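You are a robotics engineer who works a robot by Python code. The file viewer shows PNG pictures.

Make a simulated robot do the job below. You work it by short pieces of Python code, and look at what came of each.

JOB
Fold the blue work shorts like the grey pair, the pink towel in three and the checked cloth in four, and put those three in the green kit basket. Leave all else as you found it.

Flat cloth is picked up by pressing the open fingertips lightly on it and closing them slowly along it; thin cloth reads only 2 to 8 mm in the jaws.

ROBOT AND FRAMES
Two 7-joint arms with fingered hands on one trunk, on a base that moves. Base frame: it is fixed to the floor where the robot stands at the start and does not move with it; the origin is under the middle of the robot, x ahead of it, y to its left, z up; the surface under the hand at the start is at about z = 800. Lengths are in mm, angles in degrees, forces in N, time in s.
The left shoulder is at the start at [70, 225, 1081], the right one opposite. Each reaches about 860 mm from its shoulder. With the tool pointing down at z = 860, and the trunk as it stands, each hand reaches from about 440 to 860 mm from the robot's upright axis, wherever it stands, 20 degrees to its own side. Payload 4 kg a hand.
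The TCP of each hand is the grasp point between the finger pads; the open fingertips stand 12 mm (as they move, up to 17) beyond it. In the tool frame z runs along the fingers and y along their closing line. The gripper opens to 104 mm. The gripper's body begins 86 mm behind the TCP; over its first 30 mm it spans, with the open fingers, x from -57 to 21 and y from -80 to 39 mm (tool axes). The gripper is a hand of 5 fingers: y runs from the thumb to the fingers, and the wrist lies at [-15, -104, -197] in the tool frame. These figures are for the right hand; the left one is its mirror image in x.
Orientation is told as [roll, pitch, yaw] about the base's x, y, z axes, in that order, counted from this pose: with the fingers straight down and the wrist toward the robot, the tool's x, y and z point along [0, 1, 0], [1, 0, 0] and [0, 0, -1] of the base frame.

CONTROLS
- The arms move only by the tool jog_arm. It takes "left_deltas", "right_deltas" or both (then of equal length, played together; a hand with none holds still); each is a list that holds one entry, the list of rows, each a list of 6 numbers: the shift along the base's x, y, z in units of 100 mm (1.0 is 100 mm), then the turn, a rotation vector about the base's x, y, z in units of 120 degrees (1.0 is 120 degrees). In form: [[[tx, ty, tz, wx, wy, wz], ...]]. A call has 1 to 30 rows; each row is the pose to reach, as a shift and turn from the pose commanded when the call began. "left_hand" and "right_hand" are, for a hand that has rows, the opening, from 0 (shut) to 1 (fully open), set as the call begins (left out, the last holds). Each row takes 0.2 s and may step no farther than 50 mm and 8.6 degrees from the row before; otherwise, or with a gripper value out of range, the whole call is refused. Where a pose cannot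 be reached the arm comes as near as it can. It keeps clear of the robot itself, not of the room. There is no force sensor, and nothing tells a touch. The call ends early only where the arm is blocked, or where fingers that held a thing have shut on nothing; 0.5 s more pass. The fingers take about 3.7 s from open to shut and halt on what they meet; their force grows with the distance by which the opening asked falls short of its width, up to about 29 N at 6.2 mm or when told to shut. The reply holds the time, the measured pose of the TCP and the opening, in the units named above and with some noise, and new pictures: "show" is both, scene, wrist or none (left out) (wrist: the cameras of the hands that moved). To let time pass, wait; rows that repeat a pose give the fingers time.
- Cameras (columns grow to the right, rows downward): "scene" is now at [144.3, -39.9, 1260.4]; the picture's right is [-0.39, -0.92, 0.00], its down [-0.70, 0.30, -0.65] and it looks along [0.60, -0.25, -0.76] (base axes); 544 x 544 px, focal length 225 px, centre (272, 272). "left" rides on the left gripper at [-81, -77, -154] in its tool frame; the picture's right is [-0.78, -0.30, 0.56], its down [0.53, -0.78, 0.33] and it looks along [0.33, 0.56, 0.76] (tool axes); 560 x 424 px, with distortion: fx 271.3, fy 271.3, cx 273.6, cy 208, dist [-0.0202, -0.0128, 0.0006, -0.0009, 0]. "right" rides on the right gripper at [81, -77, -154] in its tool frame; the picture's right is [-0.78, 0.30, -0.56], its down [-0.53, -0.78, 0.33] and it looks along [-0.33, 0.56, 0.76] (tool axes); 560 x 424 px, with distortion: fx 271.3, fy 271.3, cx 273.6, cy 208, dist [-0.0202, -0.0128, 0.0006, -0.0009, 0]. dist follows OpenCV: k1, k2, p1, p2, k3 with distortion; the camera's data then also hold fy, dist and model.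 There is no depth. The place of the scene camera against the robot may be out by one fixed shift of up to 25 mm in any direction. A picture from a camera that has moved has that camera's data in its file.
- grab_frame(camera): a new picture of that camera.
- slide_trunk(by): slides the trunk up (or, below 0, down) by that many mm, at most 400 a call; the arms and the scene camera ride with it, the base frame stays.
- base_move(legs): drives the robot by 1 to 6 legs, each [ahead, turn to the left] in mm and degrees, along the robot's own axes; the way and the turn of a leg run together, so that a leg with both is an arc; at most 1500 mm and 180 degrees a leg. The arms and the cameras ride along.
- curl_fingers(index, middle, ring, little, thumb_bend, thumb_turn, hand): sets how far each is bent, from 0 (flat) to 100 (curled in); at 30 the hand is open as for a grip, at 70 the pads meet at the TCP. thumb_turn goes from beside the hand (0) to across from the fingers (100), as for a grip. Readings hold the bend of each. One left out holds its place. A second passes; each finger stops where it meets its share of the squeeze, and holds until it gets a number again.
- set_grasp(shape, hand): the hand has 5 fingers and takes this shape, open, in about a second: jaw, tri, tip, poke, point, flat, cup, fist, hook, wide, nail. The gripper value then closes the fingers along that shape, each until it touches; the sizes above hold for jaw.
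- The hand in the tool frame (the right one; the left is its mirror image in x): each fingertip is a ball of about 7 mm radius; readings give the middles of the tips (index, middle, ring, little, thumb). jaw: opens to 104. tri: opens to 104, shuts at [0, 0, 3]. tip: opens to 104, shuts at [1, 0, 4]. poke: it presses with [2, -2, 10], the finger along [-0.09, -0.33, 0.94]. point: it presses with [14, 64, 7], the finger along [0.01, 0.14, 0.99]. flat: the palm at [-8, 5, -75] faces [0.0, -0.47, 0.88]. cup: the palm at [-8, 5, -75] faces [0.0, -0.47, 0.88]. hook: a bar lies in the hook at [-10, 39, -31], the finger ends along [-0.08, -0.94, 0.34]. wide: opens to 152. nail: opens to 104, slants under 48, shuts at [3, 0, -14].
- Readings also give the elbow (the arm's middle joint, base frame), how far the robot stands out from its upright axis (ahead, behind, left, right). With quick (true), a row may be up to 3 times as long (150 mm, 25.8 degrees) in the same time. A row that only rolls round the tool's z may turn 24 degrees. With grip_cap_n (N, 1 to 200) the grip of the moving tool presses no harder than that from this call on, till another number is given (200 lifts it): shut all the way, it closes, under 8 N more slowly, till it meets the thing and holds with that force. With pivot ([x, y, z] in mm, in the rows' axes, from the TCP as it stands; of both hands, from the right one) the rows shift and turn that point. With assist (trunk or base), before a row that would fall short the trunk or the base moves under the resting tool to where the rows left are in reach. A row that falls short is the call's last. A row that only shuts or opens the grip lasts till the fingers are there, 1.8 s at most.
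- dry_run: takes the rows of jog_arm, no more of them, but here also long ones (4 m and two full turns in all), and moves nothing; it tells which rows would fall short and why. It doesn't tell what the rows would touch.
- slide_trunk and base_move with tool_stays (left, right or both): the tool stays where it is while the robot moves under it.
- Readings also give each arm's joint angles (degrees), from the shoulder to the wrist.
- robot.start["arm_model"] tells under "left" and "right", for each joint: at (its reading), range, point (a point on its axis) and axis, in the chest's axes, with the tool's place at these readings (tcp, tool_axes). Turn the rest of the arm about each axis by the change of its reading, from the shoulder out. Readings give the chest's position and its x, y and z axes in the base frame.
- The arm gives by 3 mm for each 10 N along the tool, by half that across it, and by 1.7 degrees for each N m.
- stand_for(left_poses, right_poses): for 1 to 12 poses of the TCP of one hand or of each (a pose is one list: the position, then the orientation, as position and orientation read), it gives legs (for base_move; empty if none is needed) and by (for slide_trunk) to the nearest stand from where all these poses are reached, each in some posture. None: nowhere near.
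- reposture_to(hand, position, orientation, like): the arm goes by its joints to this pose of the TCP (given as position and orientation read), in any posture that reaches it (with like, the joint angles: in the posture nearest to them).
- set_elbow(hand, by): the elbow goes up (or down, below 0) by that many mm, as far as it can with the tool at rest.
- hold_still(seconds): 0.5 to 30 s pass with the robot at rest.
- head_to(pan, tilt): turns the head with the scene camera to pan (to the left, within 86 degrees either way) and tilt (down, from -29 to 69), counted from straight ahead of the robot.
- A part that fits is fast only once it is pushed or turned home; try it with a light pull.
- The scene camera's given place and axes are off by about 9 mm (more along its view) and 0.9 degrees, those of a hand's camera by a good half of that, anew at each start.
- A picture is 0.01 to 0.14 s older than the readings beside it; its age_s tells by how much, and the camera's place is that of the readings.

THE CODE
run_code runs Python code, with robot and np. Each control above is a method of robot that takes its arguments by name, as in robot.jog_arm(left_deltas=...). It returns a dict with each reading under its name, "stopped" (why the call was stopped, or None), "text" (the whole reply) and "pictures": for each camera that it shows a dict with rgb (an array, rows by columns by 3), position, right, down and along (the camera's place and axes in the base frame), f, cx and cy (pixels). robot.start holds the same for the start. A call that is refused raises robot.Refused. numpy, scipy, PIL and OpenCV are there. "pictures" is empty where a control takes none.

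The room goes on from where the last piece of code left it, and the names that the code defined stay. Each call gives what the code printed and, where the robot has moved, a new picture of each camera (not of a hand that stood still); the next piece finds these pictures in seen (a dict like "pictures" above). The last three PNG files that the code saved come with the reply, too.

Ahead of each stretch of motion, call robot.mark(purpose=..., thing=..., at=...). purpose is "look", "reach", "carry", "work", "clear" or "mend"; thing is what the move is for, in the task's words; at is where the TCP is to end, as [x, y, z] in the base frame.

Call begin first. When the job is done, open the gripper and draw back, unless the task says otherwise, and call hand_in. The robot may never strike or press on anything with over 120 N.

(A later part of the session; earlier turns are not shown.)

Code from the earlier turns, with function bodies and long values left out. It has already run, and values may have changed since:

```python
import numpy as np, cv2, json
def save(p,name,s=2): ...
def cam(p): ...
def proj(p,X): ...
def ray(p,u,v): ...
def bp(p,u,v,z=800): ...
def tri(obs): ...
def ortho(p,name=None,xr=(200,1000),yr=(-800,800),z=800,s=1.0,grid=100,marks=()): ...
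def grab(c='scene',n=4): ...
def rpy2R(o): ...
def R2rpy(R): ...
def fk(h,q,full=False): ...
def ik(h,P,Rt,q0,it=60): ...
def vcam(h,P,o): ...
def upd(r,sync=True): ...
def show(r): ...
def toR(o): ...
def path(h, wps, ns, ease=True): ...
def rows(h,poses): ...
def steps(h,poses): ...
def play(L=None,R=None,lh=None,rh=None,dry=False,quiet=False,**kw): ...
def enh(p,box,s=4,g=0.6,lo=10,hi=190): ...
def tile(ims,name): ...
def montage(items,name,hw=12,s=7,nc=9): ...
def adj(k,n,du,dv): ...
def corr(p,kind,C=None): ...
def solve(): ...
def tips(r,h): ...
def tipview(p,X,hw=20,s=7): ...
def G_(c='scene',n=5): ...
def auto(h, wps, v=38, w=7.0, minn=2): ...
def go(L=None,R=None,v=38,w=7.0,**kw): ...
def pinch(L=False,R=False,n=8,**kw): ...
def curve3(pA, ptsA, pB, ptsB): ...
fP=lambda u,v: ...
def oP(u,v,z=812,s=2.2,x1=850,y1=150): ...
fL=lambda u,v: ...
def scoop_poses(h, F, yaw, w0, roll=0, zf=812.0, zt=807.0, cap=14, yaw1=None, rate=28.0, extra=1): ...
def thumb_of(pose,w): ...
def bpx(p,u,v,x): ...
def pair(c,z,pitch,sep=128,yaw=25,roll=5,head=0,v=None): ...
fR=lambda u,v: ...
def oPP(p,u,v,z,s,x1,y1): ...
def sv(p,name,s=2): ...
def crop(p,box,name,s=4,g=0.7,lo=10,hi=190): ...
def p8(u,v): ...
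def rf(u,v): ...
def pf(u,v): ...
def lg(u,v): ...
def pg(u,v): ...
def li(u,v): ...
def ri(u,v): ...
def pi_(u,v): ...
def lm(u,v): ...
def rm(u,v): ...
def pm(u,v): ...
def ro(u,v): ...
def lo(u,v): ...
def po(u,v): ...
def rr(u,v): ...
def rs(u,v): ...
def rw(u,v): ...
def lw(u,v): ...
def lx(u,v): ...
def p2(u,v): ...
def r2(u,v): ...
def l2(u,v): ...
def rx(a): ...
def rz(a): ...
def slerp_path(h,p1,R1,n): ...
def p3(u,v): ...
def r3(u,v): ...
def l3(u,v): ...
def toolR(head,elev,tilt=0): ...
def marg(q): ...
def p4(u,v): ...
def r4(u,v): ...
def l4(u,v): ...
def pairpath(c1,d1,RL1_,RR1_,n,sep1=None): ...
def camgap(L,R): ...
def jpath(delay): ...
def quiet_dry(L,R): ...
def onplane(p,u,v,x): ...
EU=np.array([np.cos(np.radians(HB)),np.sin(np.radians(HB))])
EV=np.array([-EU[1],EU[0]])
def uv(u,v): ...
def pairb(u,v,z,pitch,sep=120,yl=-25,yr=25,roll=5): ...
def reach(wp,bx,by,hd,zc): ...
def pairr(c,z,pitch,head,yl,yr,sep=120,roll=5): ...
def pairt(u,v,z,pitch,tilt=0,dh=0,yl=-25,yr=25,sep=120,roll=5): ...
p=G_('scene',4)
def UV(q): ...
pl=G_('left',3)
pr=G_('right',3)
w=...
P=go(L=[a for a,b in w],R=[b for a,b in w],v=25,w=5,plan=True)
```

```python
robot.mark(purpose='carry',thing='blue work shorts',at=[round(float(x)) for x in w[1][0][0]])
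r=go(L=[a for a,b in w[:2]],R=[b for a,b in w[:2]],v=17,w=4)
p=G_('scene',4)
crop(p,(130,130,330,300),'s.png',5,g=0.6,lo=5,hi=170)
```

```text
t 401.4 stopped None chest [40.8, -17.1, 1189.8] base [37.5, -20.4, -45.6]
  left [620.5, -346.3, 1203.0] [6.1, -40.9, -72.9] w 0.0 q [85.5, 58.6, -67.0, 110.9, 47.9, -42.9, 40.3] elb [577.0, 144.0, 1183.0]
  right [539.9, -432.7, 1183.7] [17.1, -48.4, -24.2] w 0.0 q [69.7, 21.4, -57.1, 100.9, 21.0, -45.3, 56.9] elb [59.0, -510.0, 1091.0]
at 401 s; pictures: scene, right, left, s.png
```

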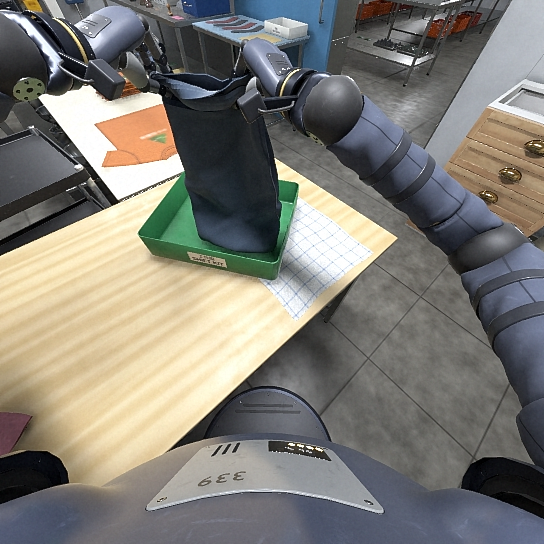

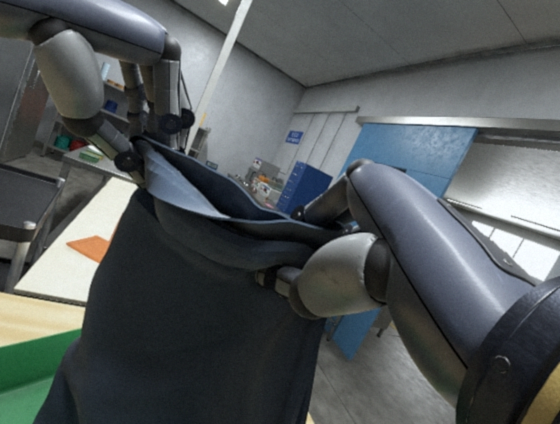

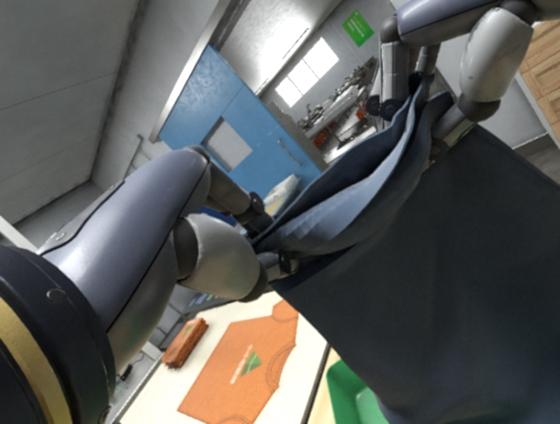

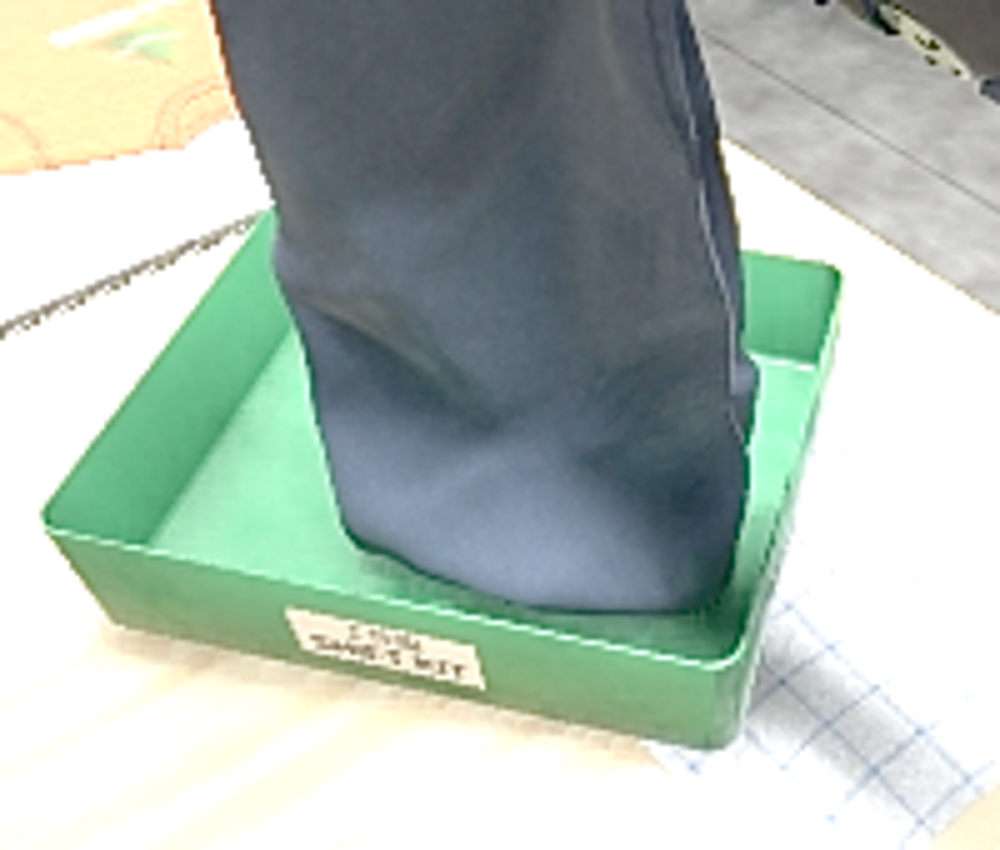

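```python
p=G_('scene',10)
crop(p,(185,195,295,275),'s.png',10,g=0.6,lo=5,hi=150)
for nm,(a,b) in dict(inner=(130+355/5,130+545/5),mid=(130+540/5,130+610/5),outer=(130+705/5,130+607/5)).items():
    print(nm,[UV(bp(p,a,b,z)) for z in (804,820,835)])
```

```text
inner [array([607., 371., 804.]), array([595., 362., 820.]), array([583., 353., 835.])]
mid [array([583., 240., 804.]), array([572., 235., 820.]), array([561., 230., 835.])]
outer [array([609., 141., 804.]), array([597., 138., 820.]), array([585., 136., 835.])]
at 403 s; pictures: s.png
```

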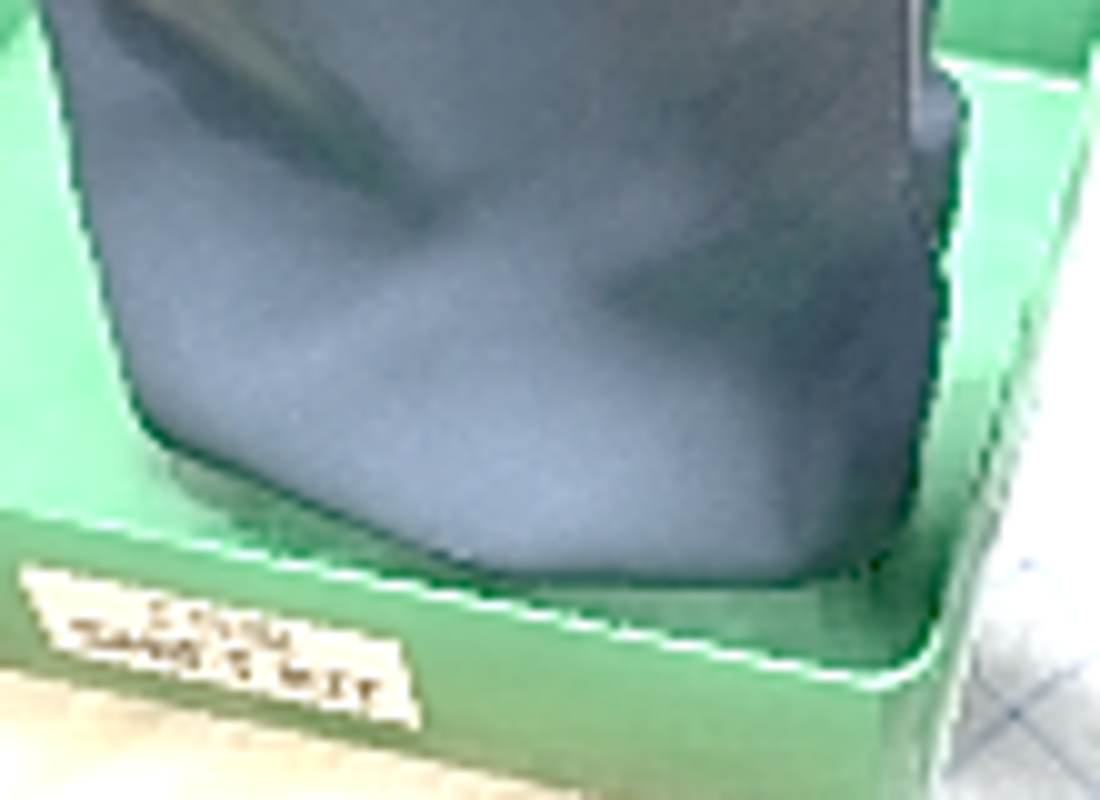

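```python
w2=[pairt(590,272,1232,-45,tilt=-9,dh=12,yl=-22,yr=28),
    pairt(550,268,1232,-45,tilt=-9,dh=10,yl=-22,yr=28),
    pairt(610,283,1222,-45,tilt=-8,dh=10,yl=-22,yr=28),
    pairt(675,300,1205,-45,tilt=-7,dh=10,yl=-22,yr=28)]
P=go(L=[a for a,b in w2],R=[b for a,b in w2],v=17,w=4,plan=True)
print(len(P['left']),camgap(P['left'],P['right']))
t=play(P['left'],P['right'],dry=True)
```

```text
15 139.96342958027455
L steps [21.8  0.7]
R steps [21.7  0.7]
every row is in reach
left fingertips at the last pose, as now bent (base frame): [[655.0, -377.0, 1210.0], [668.0, -374.0, 1210.0], [687.0, -360.0, 1212.0], [699.0, -349.0, 1223.0], [656.0, -363.0, 1201.0]]
right fingertips at the last pose, as now bent (base frame): [[578.0, -443.0, 1198.0], [573.0, -458.0, 1193.0], [564.0, -474.0, 1192.0], [552.0, -489.0, 1199.0], [567.0, -444.0, 1187.0]]
at 403 s; pictures: scene
```

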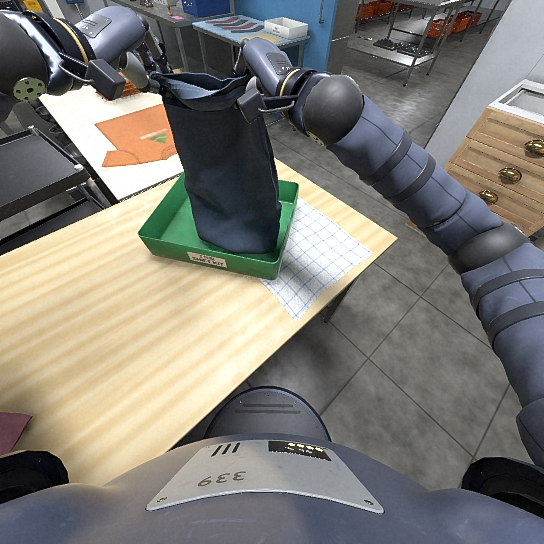

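```python
robot.mark(purpose='mend',thing='blue work shorts',at=[round(float(x)) for x in w2[-1][0][0]])
r=play(P['left'],P['right'])
p=G_('scene',8)
crop(p,(160,150,310,290),'s.png',7,g=0.6,lo=5,hi=160)
```

```text
t 406.5 stopped None chest [40.9, -17.3, 1190.1] base [37.5, -20.4, -45.6]
  left [659.5, -368.7, 1210.7] [3.7, -41.9, -75.5] w 0.0 q [86.4, 55.6, -67.6, 98.1, 62.6, -34.1, 24.1] elb [579.0, 127.0, 1184.9]
  right [572.1, -449.1, 1196.2] [14.6, -48.0, -26.6] w 0.0 q [73.3, 16.0, -57.7, 92.6, 18.7, -47.4, 56.4] elb [91.0, -499.0, 1108.0]
at 407 s; pictures: scene, right, left, s.png
```

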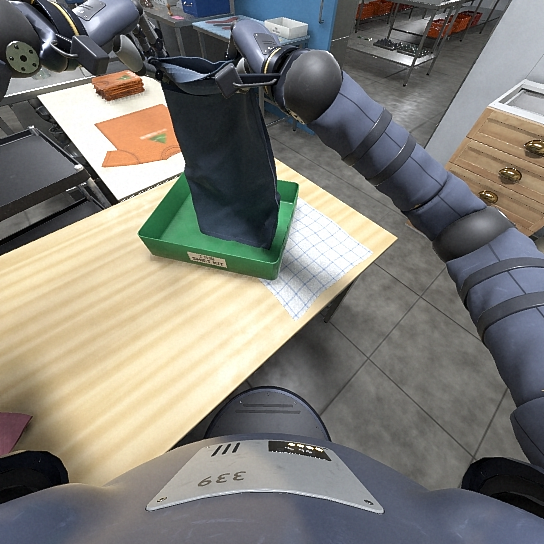

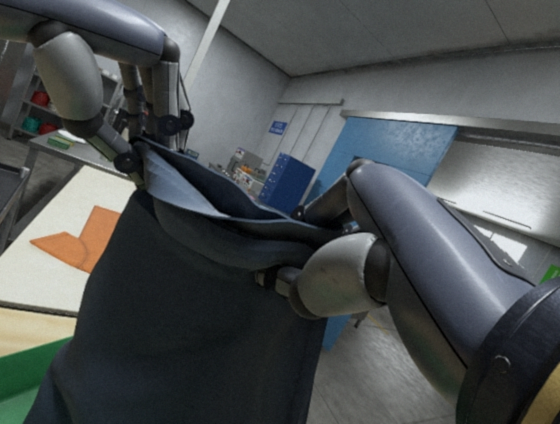

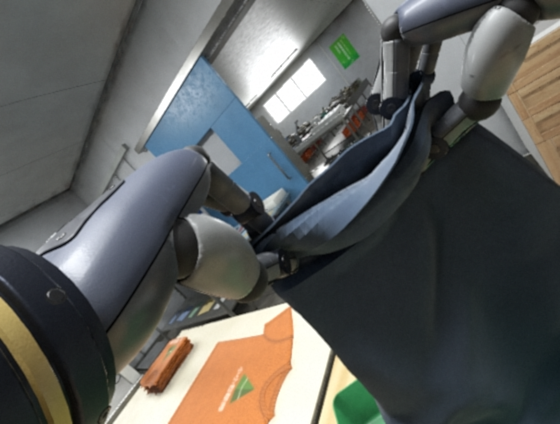

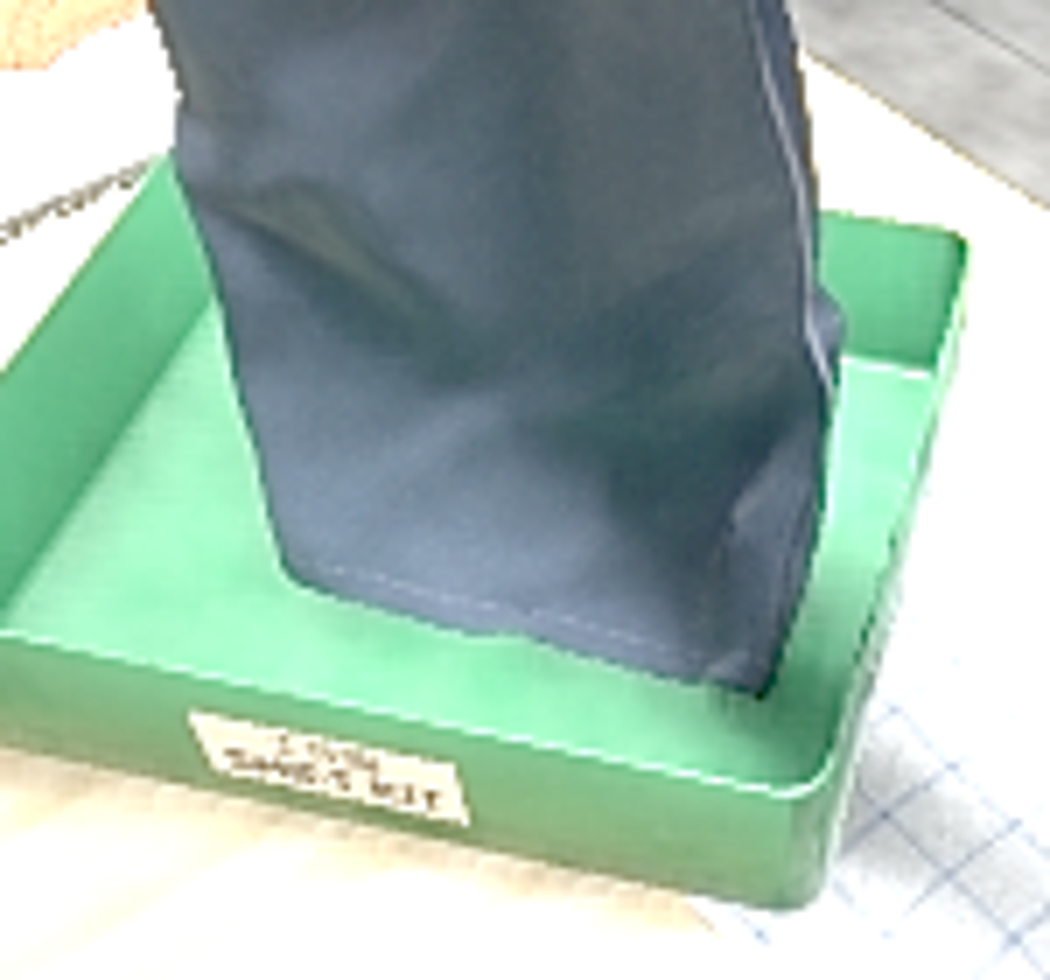

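```python
for nm,(a,b) in dict(inner=(160+292/7,150+580/7),mid=(160+520/7,150+638/7),outer=(160+762/7,150+695/7),fr=(160+930/7,150+372/7)).items():
    print(nm,[UV(bp(p,a,b,z)) for z in (804,810,820)])
```

```text
inner [array([632., 379., 804.]), array([627., 375., 810.]), array([619., 369., 820.])]
mid [array([623., 264., 804.]), array([618., 262., 810.]), array([610., 258., 820.])]
outer [array([615., 149., 804.]), array([611., 148., 810.]), array([603., 146., 820.])]
fr [array([843., 111., 804.]), array([836., 111., 810.]), array([824., 110., 820.])]
at 407 s; pictures: none, as the robot has not moved
```

```python
w3=[pairt(700,308,1150,-47,tilt=-5,dh=6,yl=-20,yr=30),
    pairt(760,322,1075,-51,tilt=-2,dh=1,yl=-18,yr=32),
    pairt(808,332,1010,-55,tilt=0,dh=-3,yl=-17,yr=33)]
P=go(L=[a for a,b in w3],R=[b for a,b in w3],v=20,w=4,plan=True)
print(len(P['left']),camgap(P['left'],P['right']))
t=play(P['left'],P['right'],dry=True)
if 'every row is in reach' in t['text']:
    robot.mark(purpose='work',thing='blue work shorts',at=[round(float(x)) for x in w3[-1][0][0]])
    r=play(P['left'],P['right'])
    p=G_('scene',8)
    crop(p,(130,100,330,290),'s.png',5,g=0.6,lo=5,hi=160)
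```

```text
13 140.31630575956123
L steps [23.2  1.4]
R steps [20.6  1.1]
every row is in reach
left fingertips at the last pose, as now bent (base frame): [[761.0, -482.0, 1010.0], [774.0, -481.0, 1009.0], [795.0, -470.0, 1007.0], [809.0, -459.0, 1015.0], [763.0, -470.0, 998.0]]
right fingertips at the last pose, as now bent (base frame): [[669.0, -528.0, 1010.0], [661.0, -542.0, 1007.0], [651.0, -558.0, 1008.0], [636.0, -569.0, 1015.0], [659.0, -529.0, 998.0]]
t 412.2 stopped None chest [40.7, -16.9, 1190.0] base [37.5, -20.4, -45.6]
  left [766.0, -473.7, 1009.2] [-5.1, -54.9, -77.3] w 0.0 q [60.5, 19.1, -26.9, 34.0, 125.4, -37.4, -89.1] elb [519.0, -44.0, 1051.0]
  right [662.1, -532.7, 1008.7] [5.2, -55.0, -27.7] w 0.0 q [55.8, -3.8, -45.7, 50.7, -39.3, -14.9, 76.0] elb [148.0, -399.0, 1017.0]
at 412 s; pictures: scene, right, left, s.png
```

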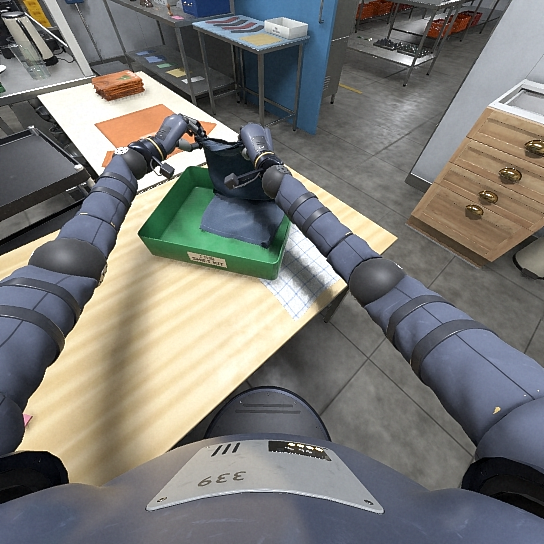

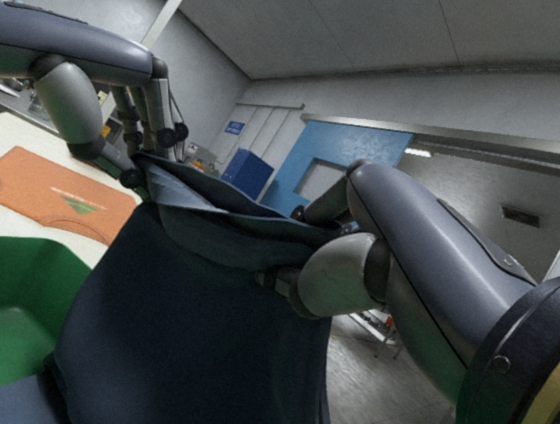

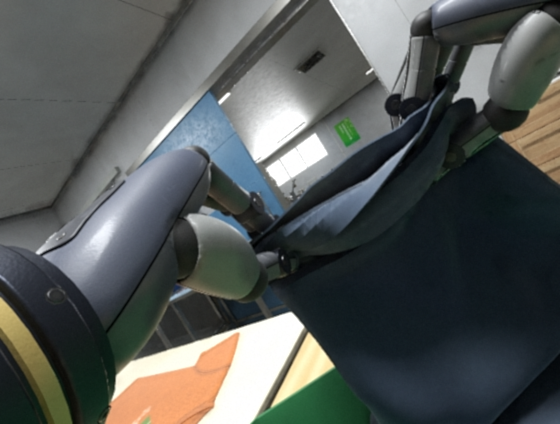

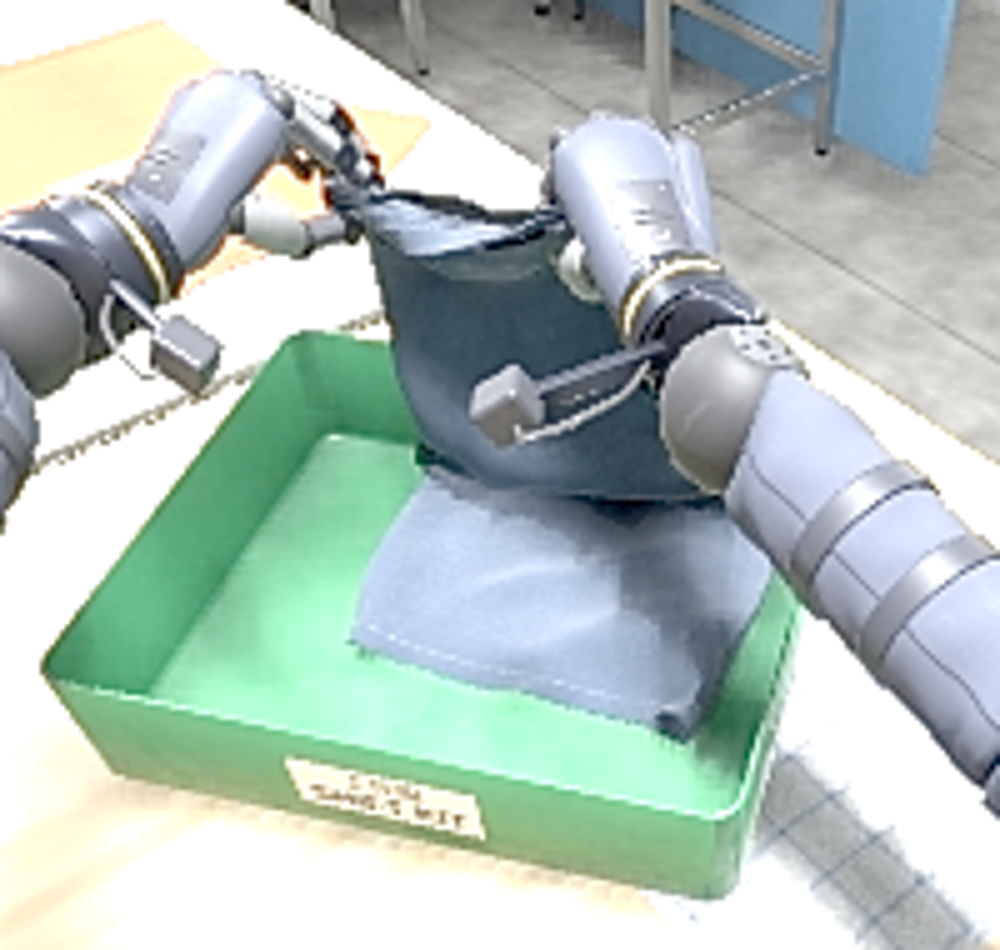

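```python
pl=G_('left',5); pr=G_('right',5)
crop(pl,(200,200,560,424),'l.png',3,g=0.6,lo=3,hi=110);crop(pr,(0,200,360,424),'r.png',3,g=0.6,lo=3,hi=110)
crop(p,(185,130,300,255),'s.png',9,g=0.6,lo=5,hi=140)
for nm,(a,b) in dict(inner=(130+352/5,100+645/5),outer=(130+685/5,100+742/5),crotch=(130+418/5,100+462/5),belly=(130+600/5,100+500/5),side=(130+770/5,100+560/5)).items():
    print(nm,[UV(bp(p,a,b,z)) for z in (804,815,830,850)])
```

```text
inner [array([647., 389., 804.]), array([638., 382., 815.]), array([626., 373., 830.]), array([609., 361., 850.])]
outer [array([618., 156., 804.]), array([609., 154., 815.]), array([598., 151., 830.]), array([582., 147., 850.])]
crotch [array([832., 411., 804.]), array([820., 404., 815.]), array([802., 395., 830.]), array([779., 382., 850.])]
belly [array([823., 267., 804.]), array([811., 263., 815.]), array([794., 257., 830.]), array([771., 250., 850.])]
side [array([790., 134., 804.]), array([778., 132., 815.]), array([762., 130., 830.]), array([741., 127., 850.])]
at 412 s; pictures: l.png, r.png, s.png
```

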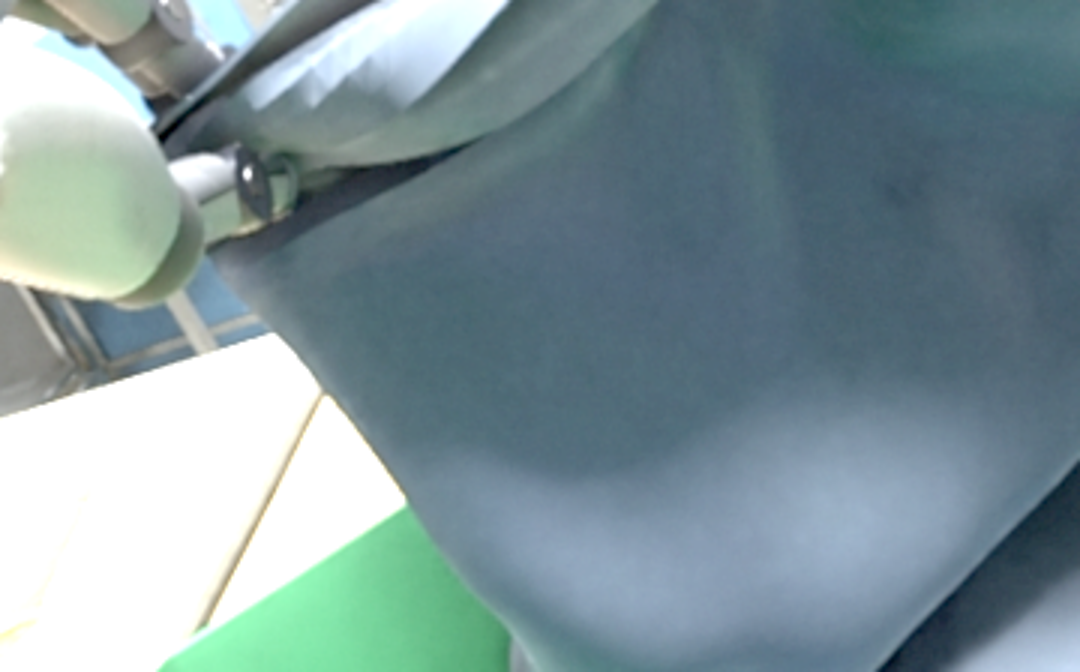

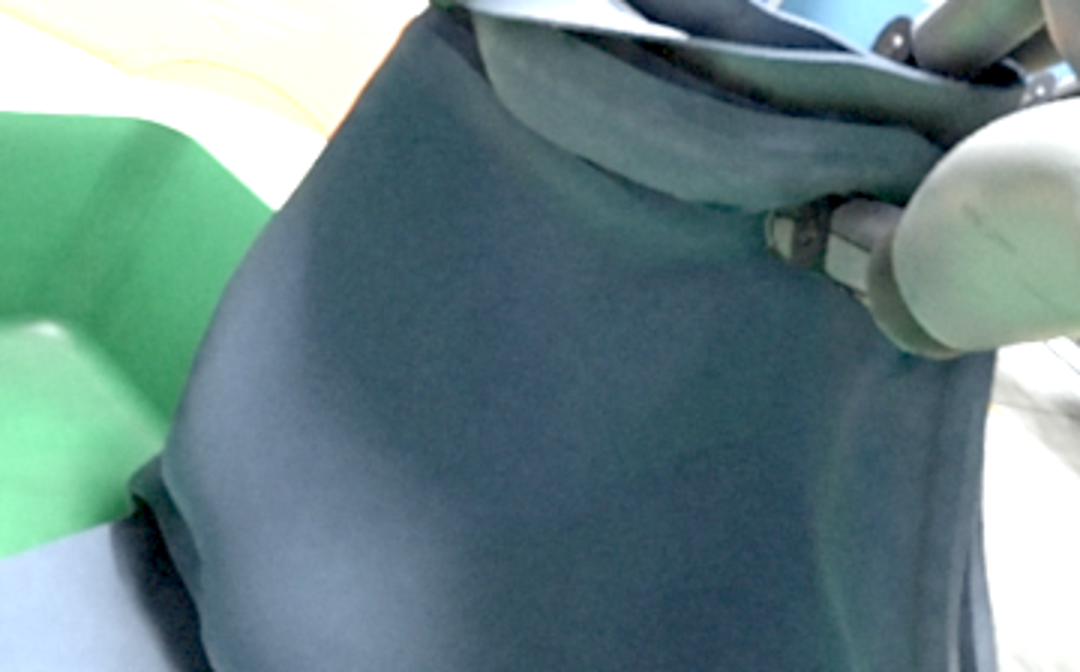

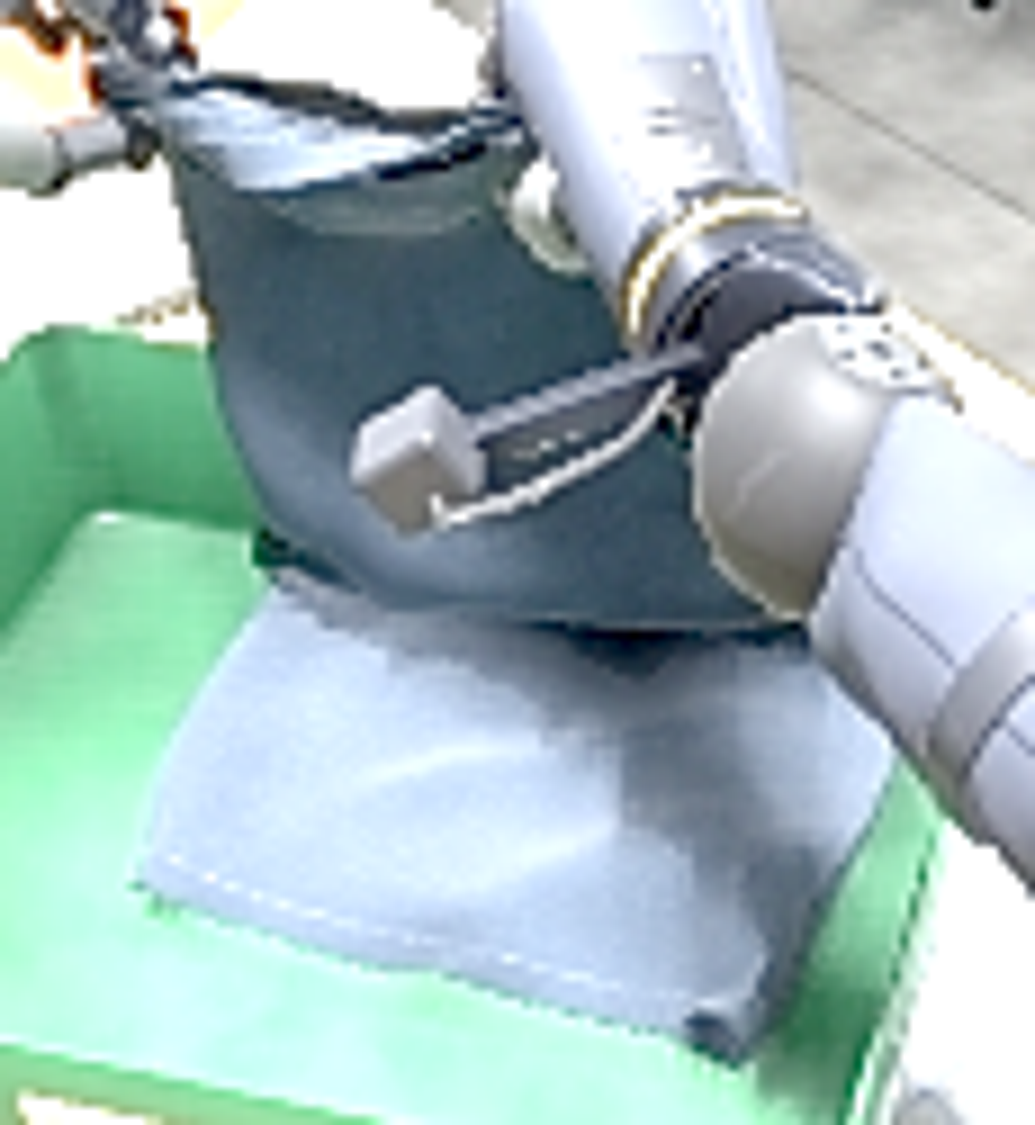

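```python
w4=[pairt(760,332,975,-48,dh=-4,yl=-17,yr=33),
    pairt(705,332,915,-38,dh=-5,yl=-17,yr=33),
    pairt(668,333,845,-27,dh=-5,yl=-17,yr=33)]
P=go(L=[a for a,b in w4],R=[b for a,b in w4],v=20,w=4,plan=True)
print(len(P['left']),camgap(P['left'],P['right']))
for h,sx in(('left',-1),('right',1)):
    pos,Rm=P[h][-1]
    print(h,[UV(pos+Rm@np.array([sx*x,y,z])) for x,y,z in((-57,-80,-86),(21,-80,-86),(-57,39,-86),(-15,-139,-197),(81,-77,-154))])
t=play(P['left'],P['right'],dry=True)
if 'every row is in reach' in t['text']:
    robot.mark(purpose='work',thing='blue work shorts',at=[round(float(x)) for x in w4[-1][0][0]])
    r=play(P['left'],P['right'])
    p=G_('scene',8)
    crop(p,(130,130,330,290),'s.png',5,g=0.6,lo=5,hi=160)
```

```text
11 117.65722391354686
left [array([597., 493., 881.]), array([565., 422., 887.]), array([696., 453., 935.]), array([488., 502., 956.]), array([517., 383., 953.])]
right [array([598., 166., 881.]), array([558., 233., 887.]), array([691., 216., 935.]), array([490., 145., 956.]), array([506., 266., 953.])]
L steps [22.1  3. ]
R steps [22.5  3. ]
every row is in reach
left fingertips at the last pose, as now bent (base frame): [[687.0, -365.0, 842.0], [700.0, -363.0, 840.0], [721.0, -353.0, 842.0], [736.0, -347.0, 852.0], [689.0, -349.0, 836.0]]
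right fingertips at the last pose, as now bent (base frame): [[593.0, -408.0, 842.0], [584.0, -421.0, 840.0], [574.0, -436.0, 842.0], [563.0, -450.0, 852.0], [580.0, -406.0, 837.0]]
t 415.1 stopped None chest [40.3, -16.4, 1190.4] base [37.5, -20.4, -45.6]
  left [691.7, -357.3, 845.7] [-5.1, -27.1, -79.3] w 0.0 q [49.0, 42.4, -57.5, 66.8, 108.9, -25.0, -47.6] elb [540.0, 93.0, 1031.0]
  right [586.3, -410.2, 844.6] [5.4, -27.2, -29.9] w 0.0 q [47.9, 2.3, -66.2, 70.2, -6.4, -45.2, 63.6] elb [105.0, -400.0, 975.0]
at 415 s; pictures: scene, right, left, s.png
```

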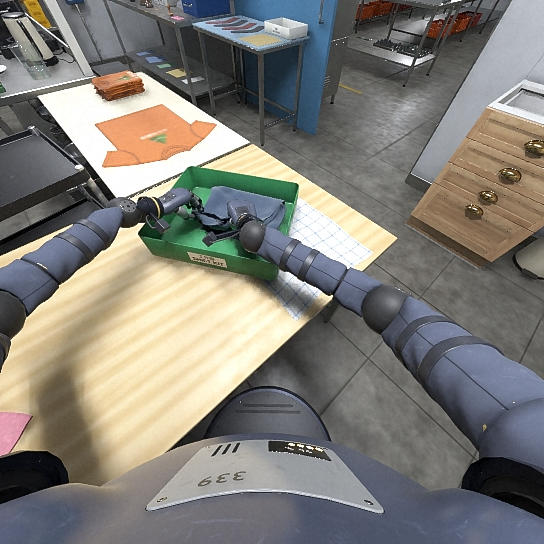

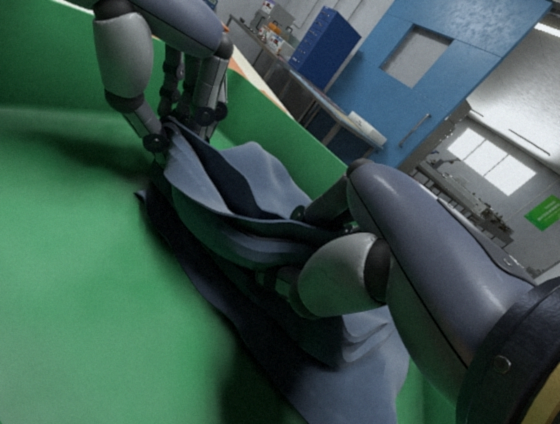

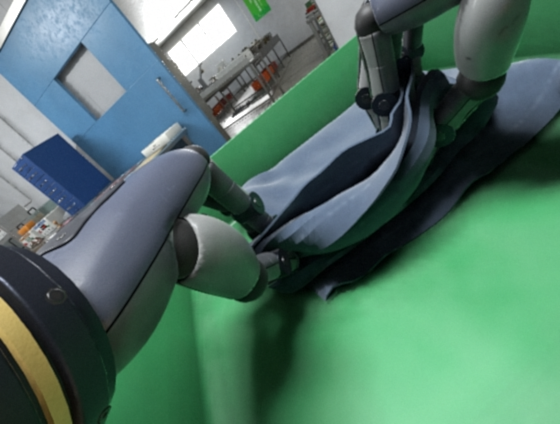

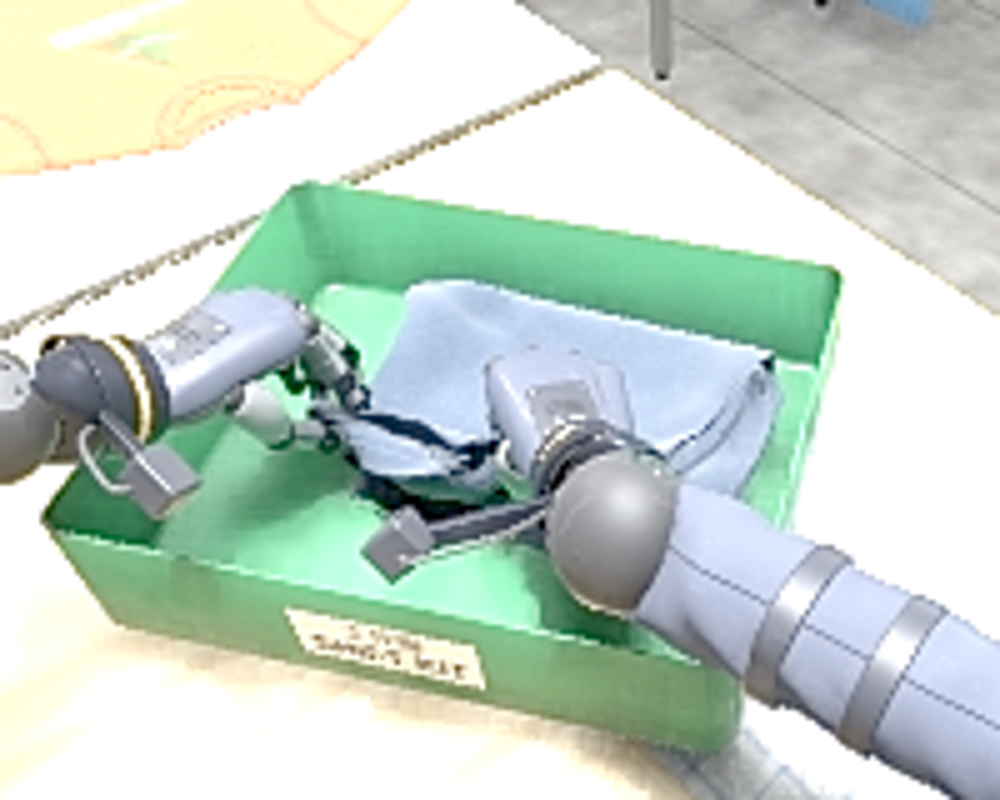

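```python
pl=G_('left',5); pr=G_('right',5)
crop(pl,(220,40,560,330),'l.png',3,g=0.6,lo=3,hi=130);crop(pr,(110,100,430,424),'r.png',3,g=0.6,lo=3,hi=130)
q=tri([(pl,328,300),(pr,136,194)]); print(q, UV(q[0] if isinstance(q,tuple) else q))
for nm,(a,b) in dict(foldL=(130+410/5,130+288/5),foldR=(130+772/5,130+355/5)).items():
    print(nm,[UV(bp(p,a,b,z)) for z in (815,830,845)])
```

```text
(array([ 671.55072931, -335.13606031,  806.57517366]), [array([-0.1, -0.1]), array([-0.1,  0.1])]) [643. 386. 807.]
foldL [array([845., 420., 815.]), array([827., 410., 830.]), array([809., 400., 845.])]
foldR [array([835., 142., 815.]), array([817., 139., 830.]), array([799., 137., 845.])]
at 415 s; pictures: l.png, r.png
```

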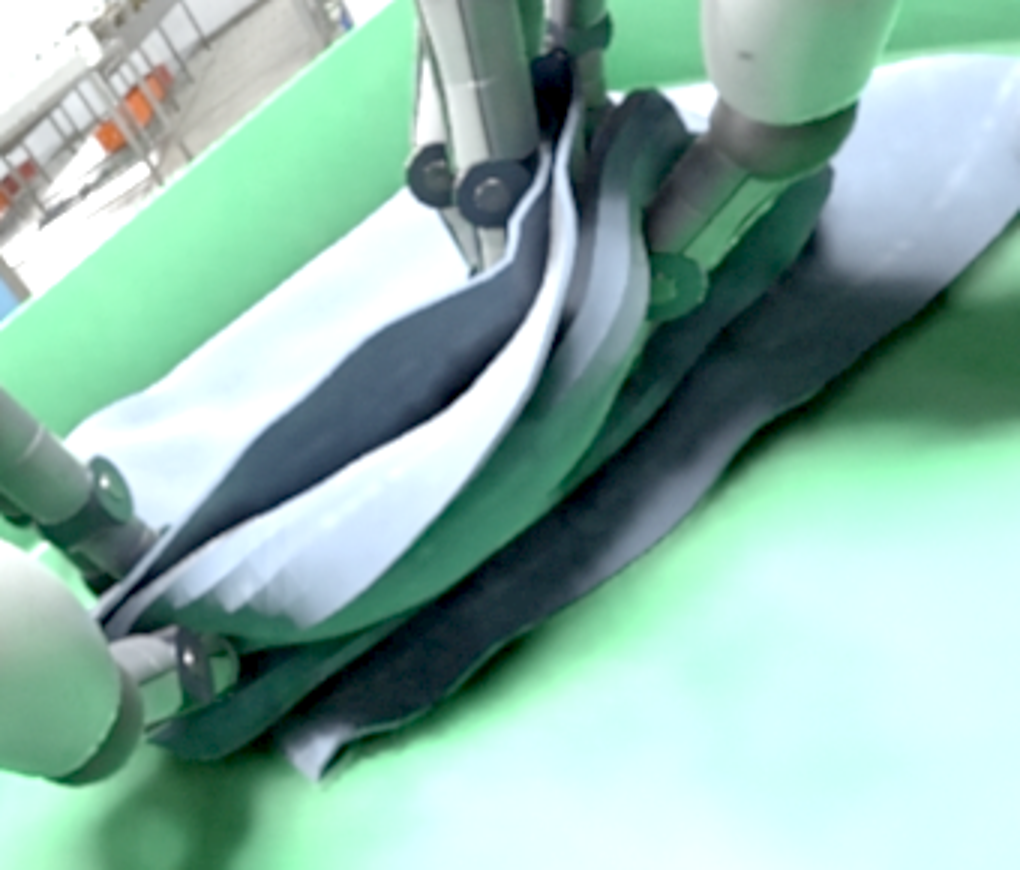

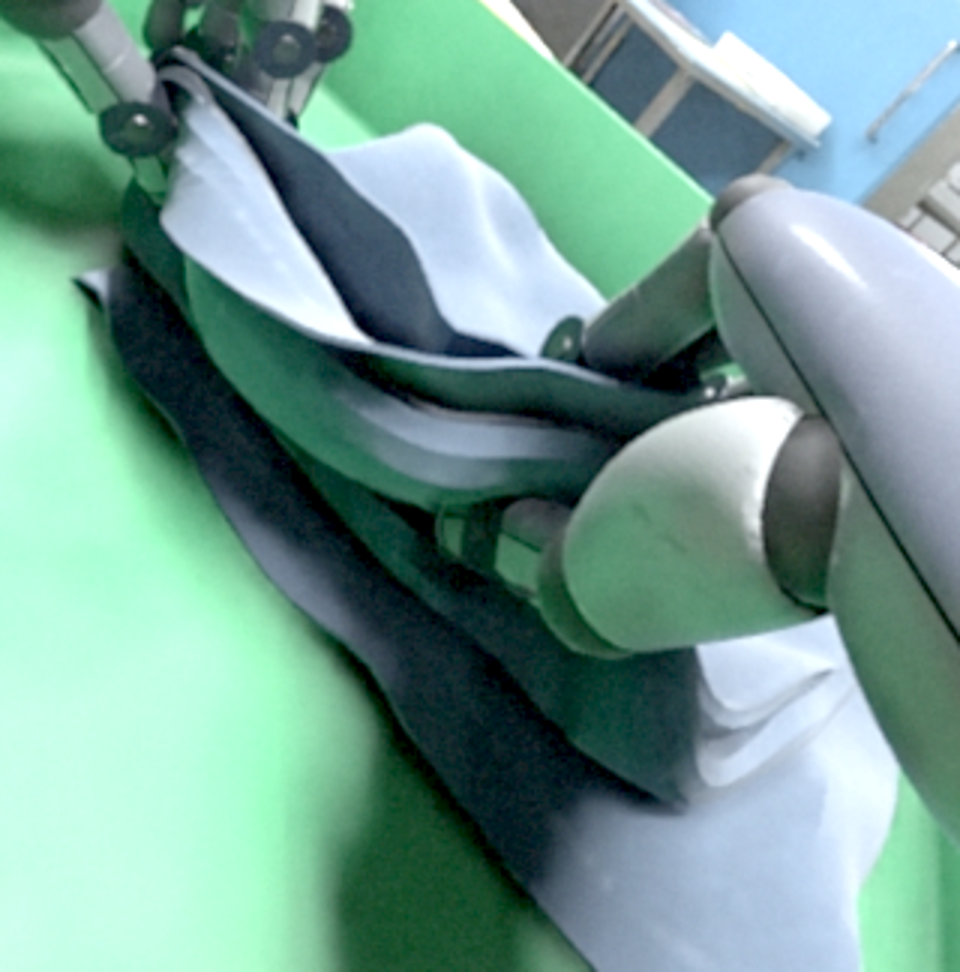

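```python
w5=[pairt(648,334,843,-27,dh=-5,yl=-17,yr=33)]
robot.mark(purpose='work',thing='blue work shorts',at=[round(float(x)) for x in w5[-1][0][0]])
r=go(L=[a for a,b in w5],R=[b for a,b in w5],v=10,w=4,quiet=True)
robot.mark(purpose='clear',thing='blue work shorts',at=[round(float(x)) for x in w5[-1][0][0]])
w6=[pairt(644,334,848,-24,dh=-5,yl=-17,yr=33)]
P={h:slerp_path(h,np.array(w6[0][i][0]),rpy2R(w6[0][i][1]),7) for i,h in enumerate(('left','right'))}
r=play(P['left'],P['right'],lh=0.45,rh=0.45)
pl=G_('left',3); pr=G_('right',3)
crop(pl,(220,40,560,330),'l.png',3,g=0.6,lo=3,hi=130);crop(pr,(60,100,430,424),'r.png',3,g=0.6,lo=3,hi=130)
```

```text
t 417.8 stopped None chest [40.6, -16.9, 1189.8] base [37.5, -20.4, -45.6]
  left [681.3, -336.0, 847.1] [-4.8, -24.1, -79.8] w 47.5 q [50.1, 47.2, -61.6, 73.2, 103.7, -24.5, -38.5] elb [547.0, 115.1, 1045.0]
  right [574.8, -391.6, 846.6] [5.1, -24.0, -29.5] w 47.5 q [48.3, 3.0, -67.7, 74.7, -2.4, -50.7, 62.0] elb [104.0, -404.0, 976.0]
at 418 s; pictures: scene, right, left, l.png, r.png
```

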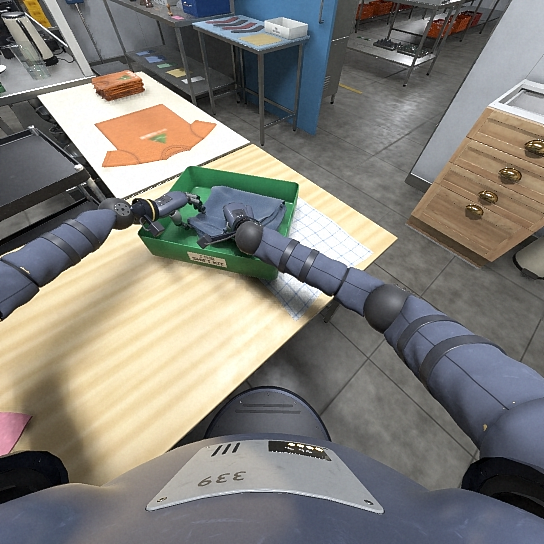

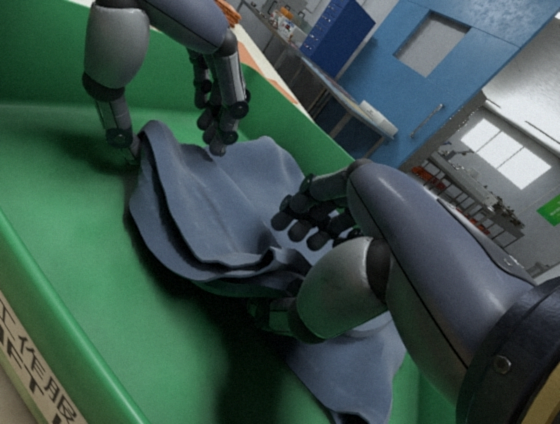

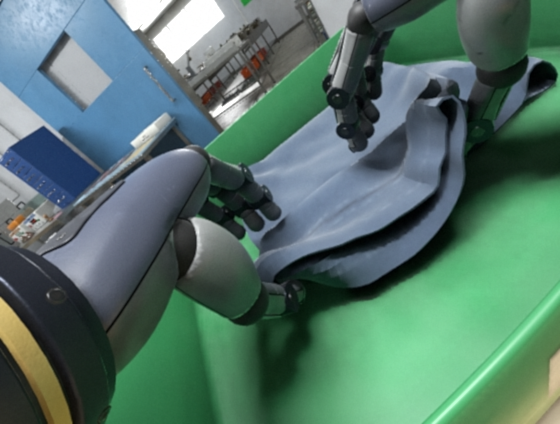

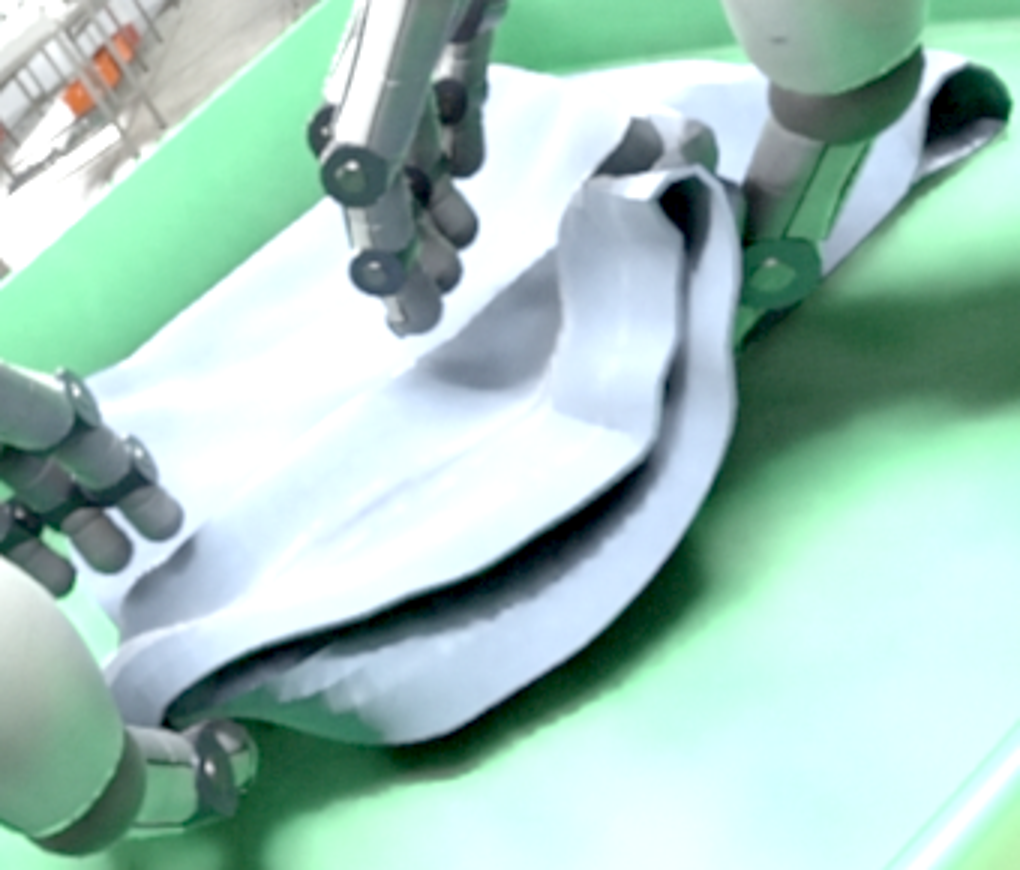

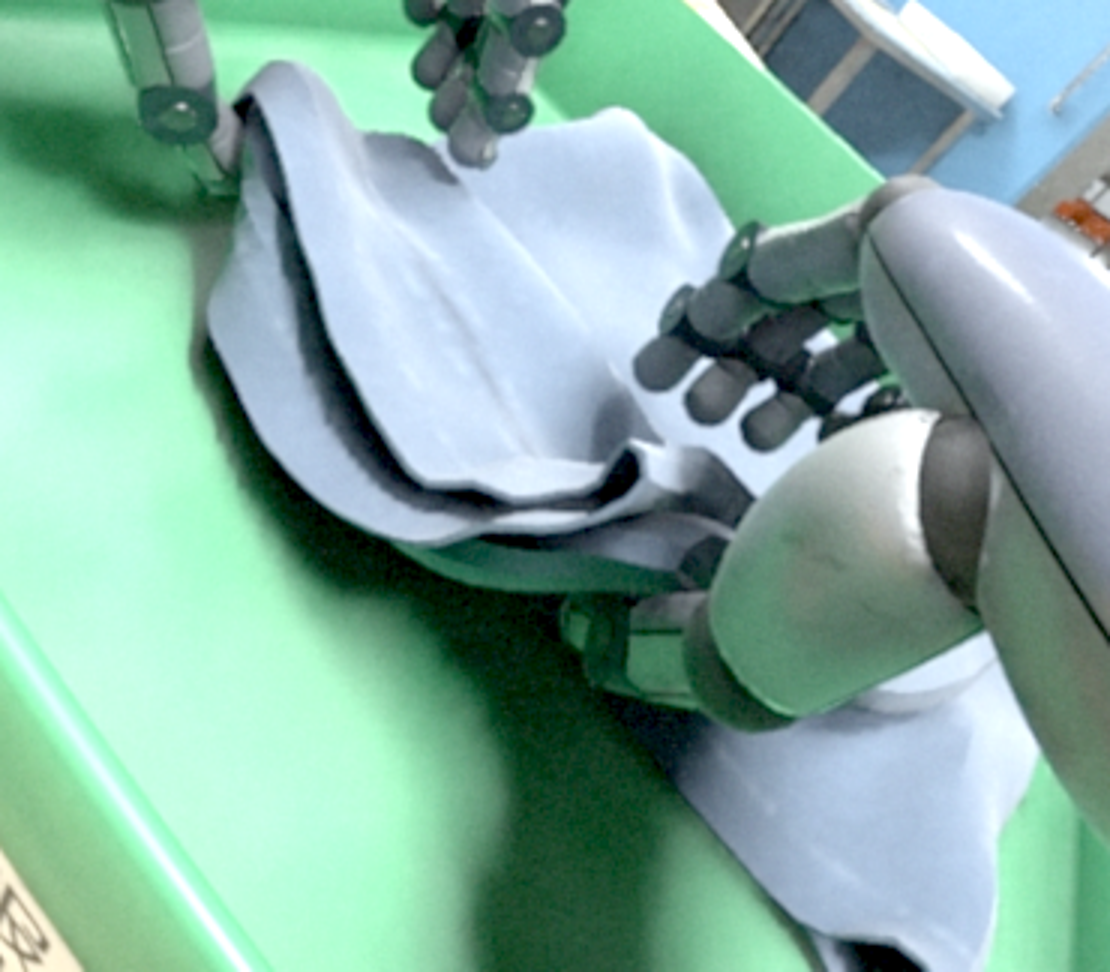

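```python
w7=[pairt(615,334,850,-14,dh=-5,yl=-17,yr=33,sep=135),
    pairt(600,334,890,-10,dh=-3,yl=-15,yr=30,sep=170),
    pairt(600,325,990,-15,dh=2,yl=-8,yr=18,sep=300)]
P=go(L=[a for a,b in w7],R=[b for a,b in w7],v=22,w=5,plan=True)
print(len(P['left']),camgap(P['left'],P['right']))
t=play(P['left'],P['right'],dry=True)
if 'every row is in reach' in t['text']:
    robot.mark(purpose='clear',thing='blue work shorts',at=[round(float(x)) for x in w7[-1][0][0]])
    r=play(P['left'],P['right'],lh=0.65,rh=0.65)
    p=G_('scene',8);pl=G_('left',3); pr=G_('right',3)
    crop(p,(130,150,310,290),'s.png',6,g=0.6,lo=5,hi=160)
    crop(pl,(100,100,560,424),'l.png',2,g=0.6,lo=3,hi=150);crop(pr,(0,100,460,424),'r.png',2,g=0.6,lo=3,hi=150)
```

```text
10 108.389745069575
L steps [29.5  5.4]
R steps [29.2  5.4]
every row is in reach
left fingertips at the last pose, as now bent (base frame): [[728.0, -276.0, 993.0], [744.0, -270.0, 992.0], [758.0, -262.0, 995.0], [772.0, -254.0, 1005.0], [707.0, -220.0, 978.0]]
right fingertips at the last pose, as now bent (base frame): [[501.0, -430.0, 994.0], [491.0, -444.0, 992.0], [480.0, -456.0, 995.0], [470.0, -469.0, 1007.0], [449.0, -398.0, 978.0]]
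t 420.4 stopped None chest [40.8, -16.7, 1189.1] base [37.5, -20.4, -45.6]
  left [720.4, -246.2, 989.4] [-5.0, -14.9, -63.6] w 65.9 q [68.9, 65.8, -68.6, 92.6, 78.9, -40.4, 9.6] elb [562.0, 190.0, 1141.0]
  right [472.8, -416.1, 988.9] [5.0, -14.7, -37.3] w 66.2 q [56.4, 13.5, -57.5, 103.8, 17.2, -85.9, 56.5] elb [76.0, -464.0, 1018.0]
at 420 s; pictures: scene, right, left, s.png, l.png, r.png
```

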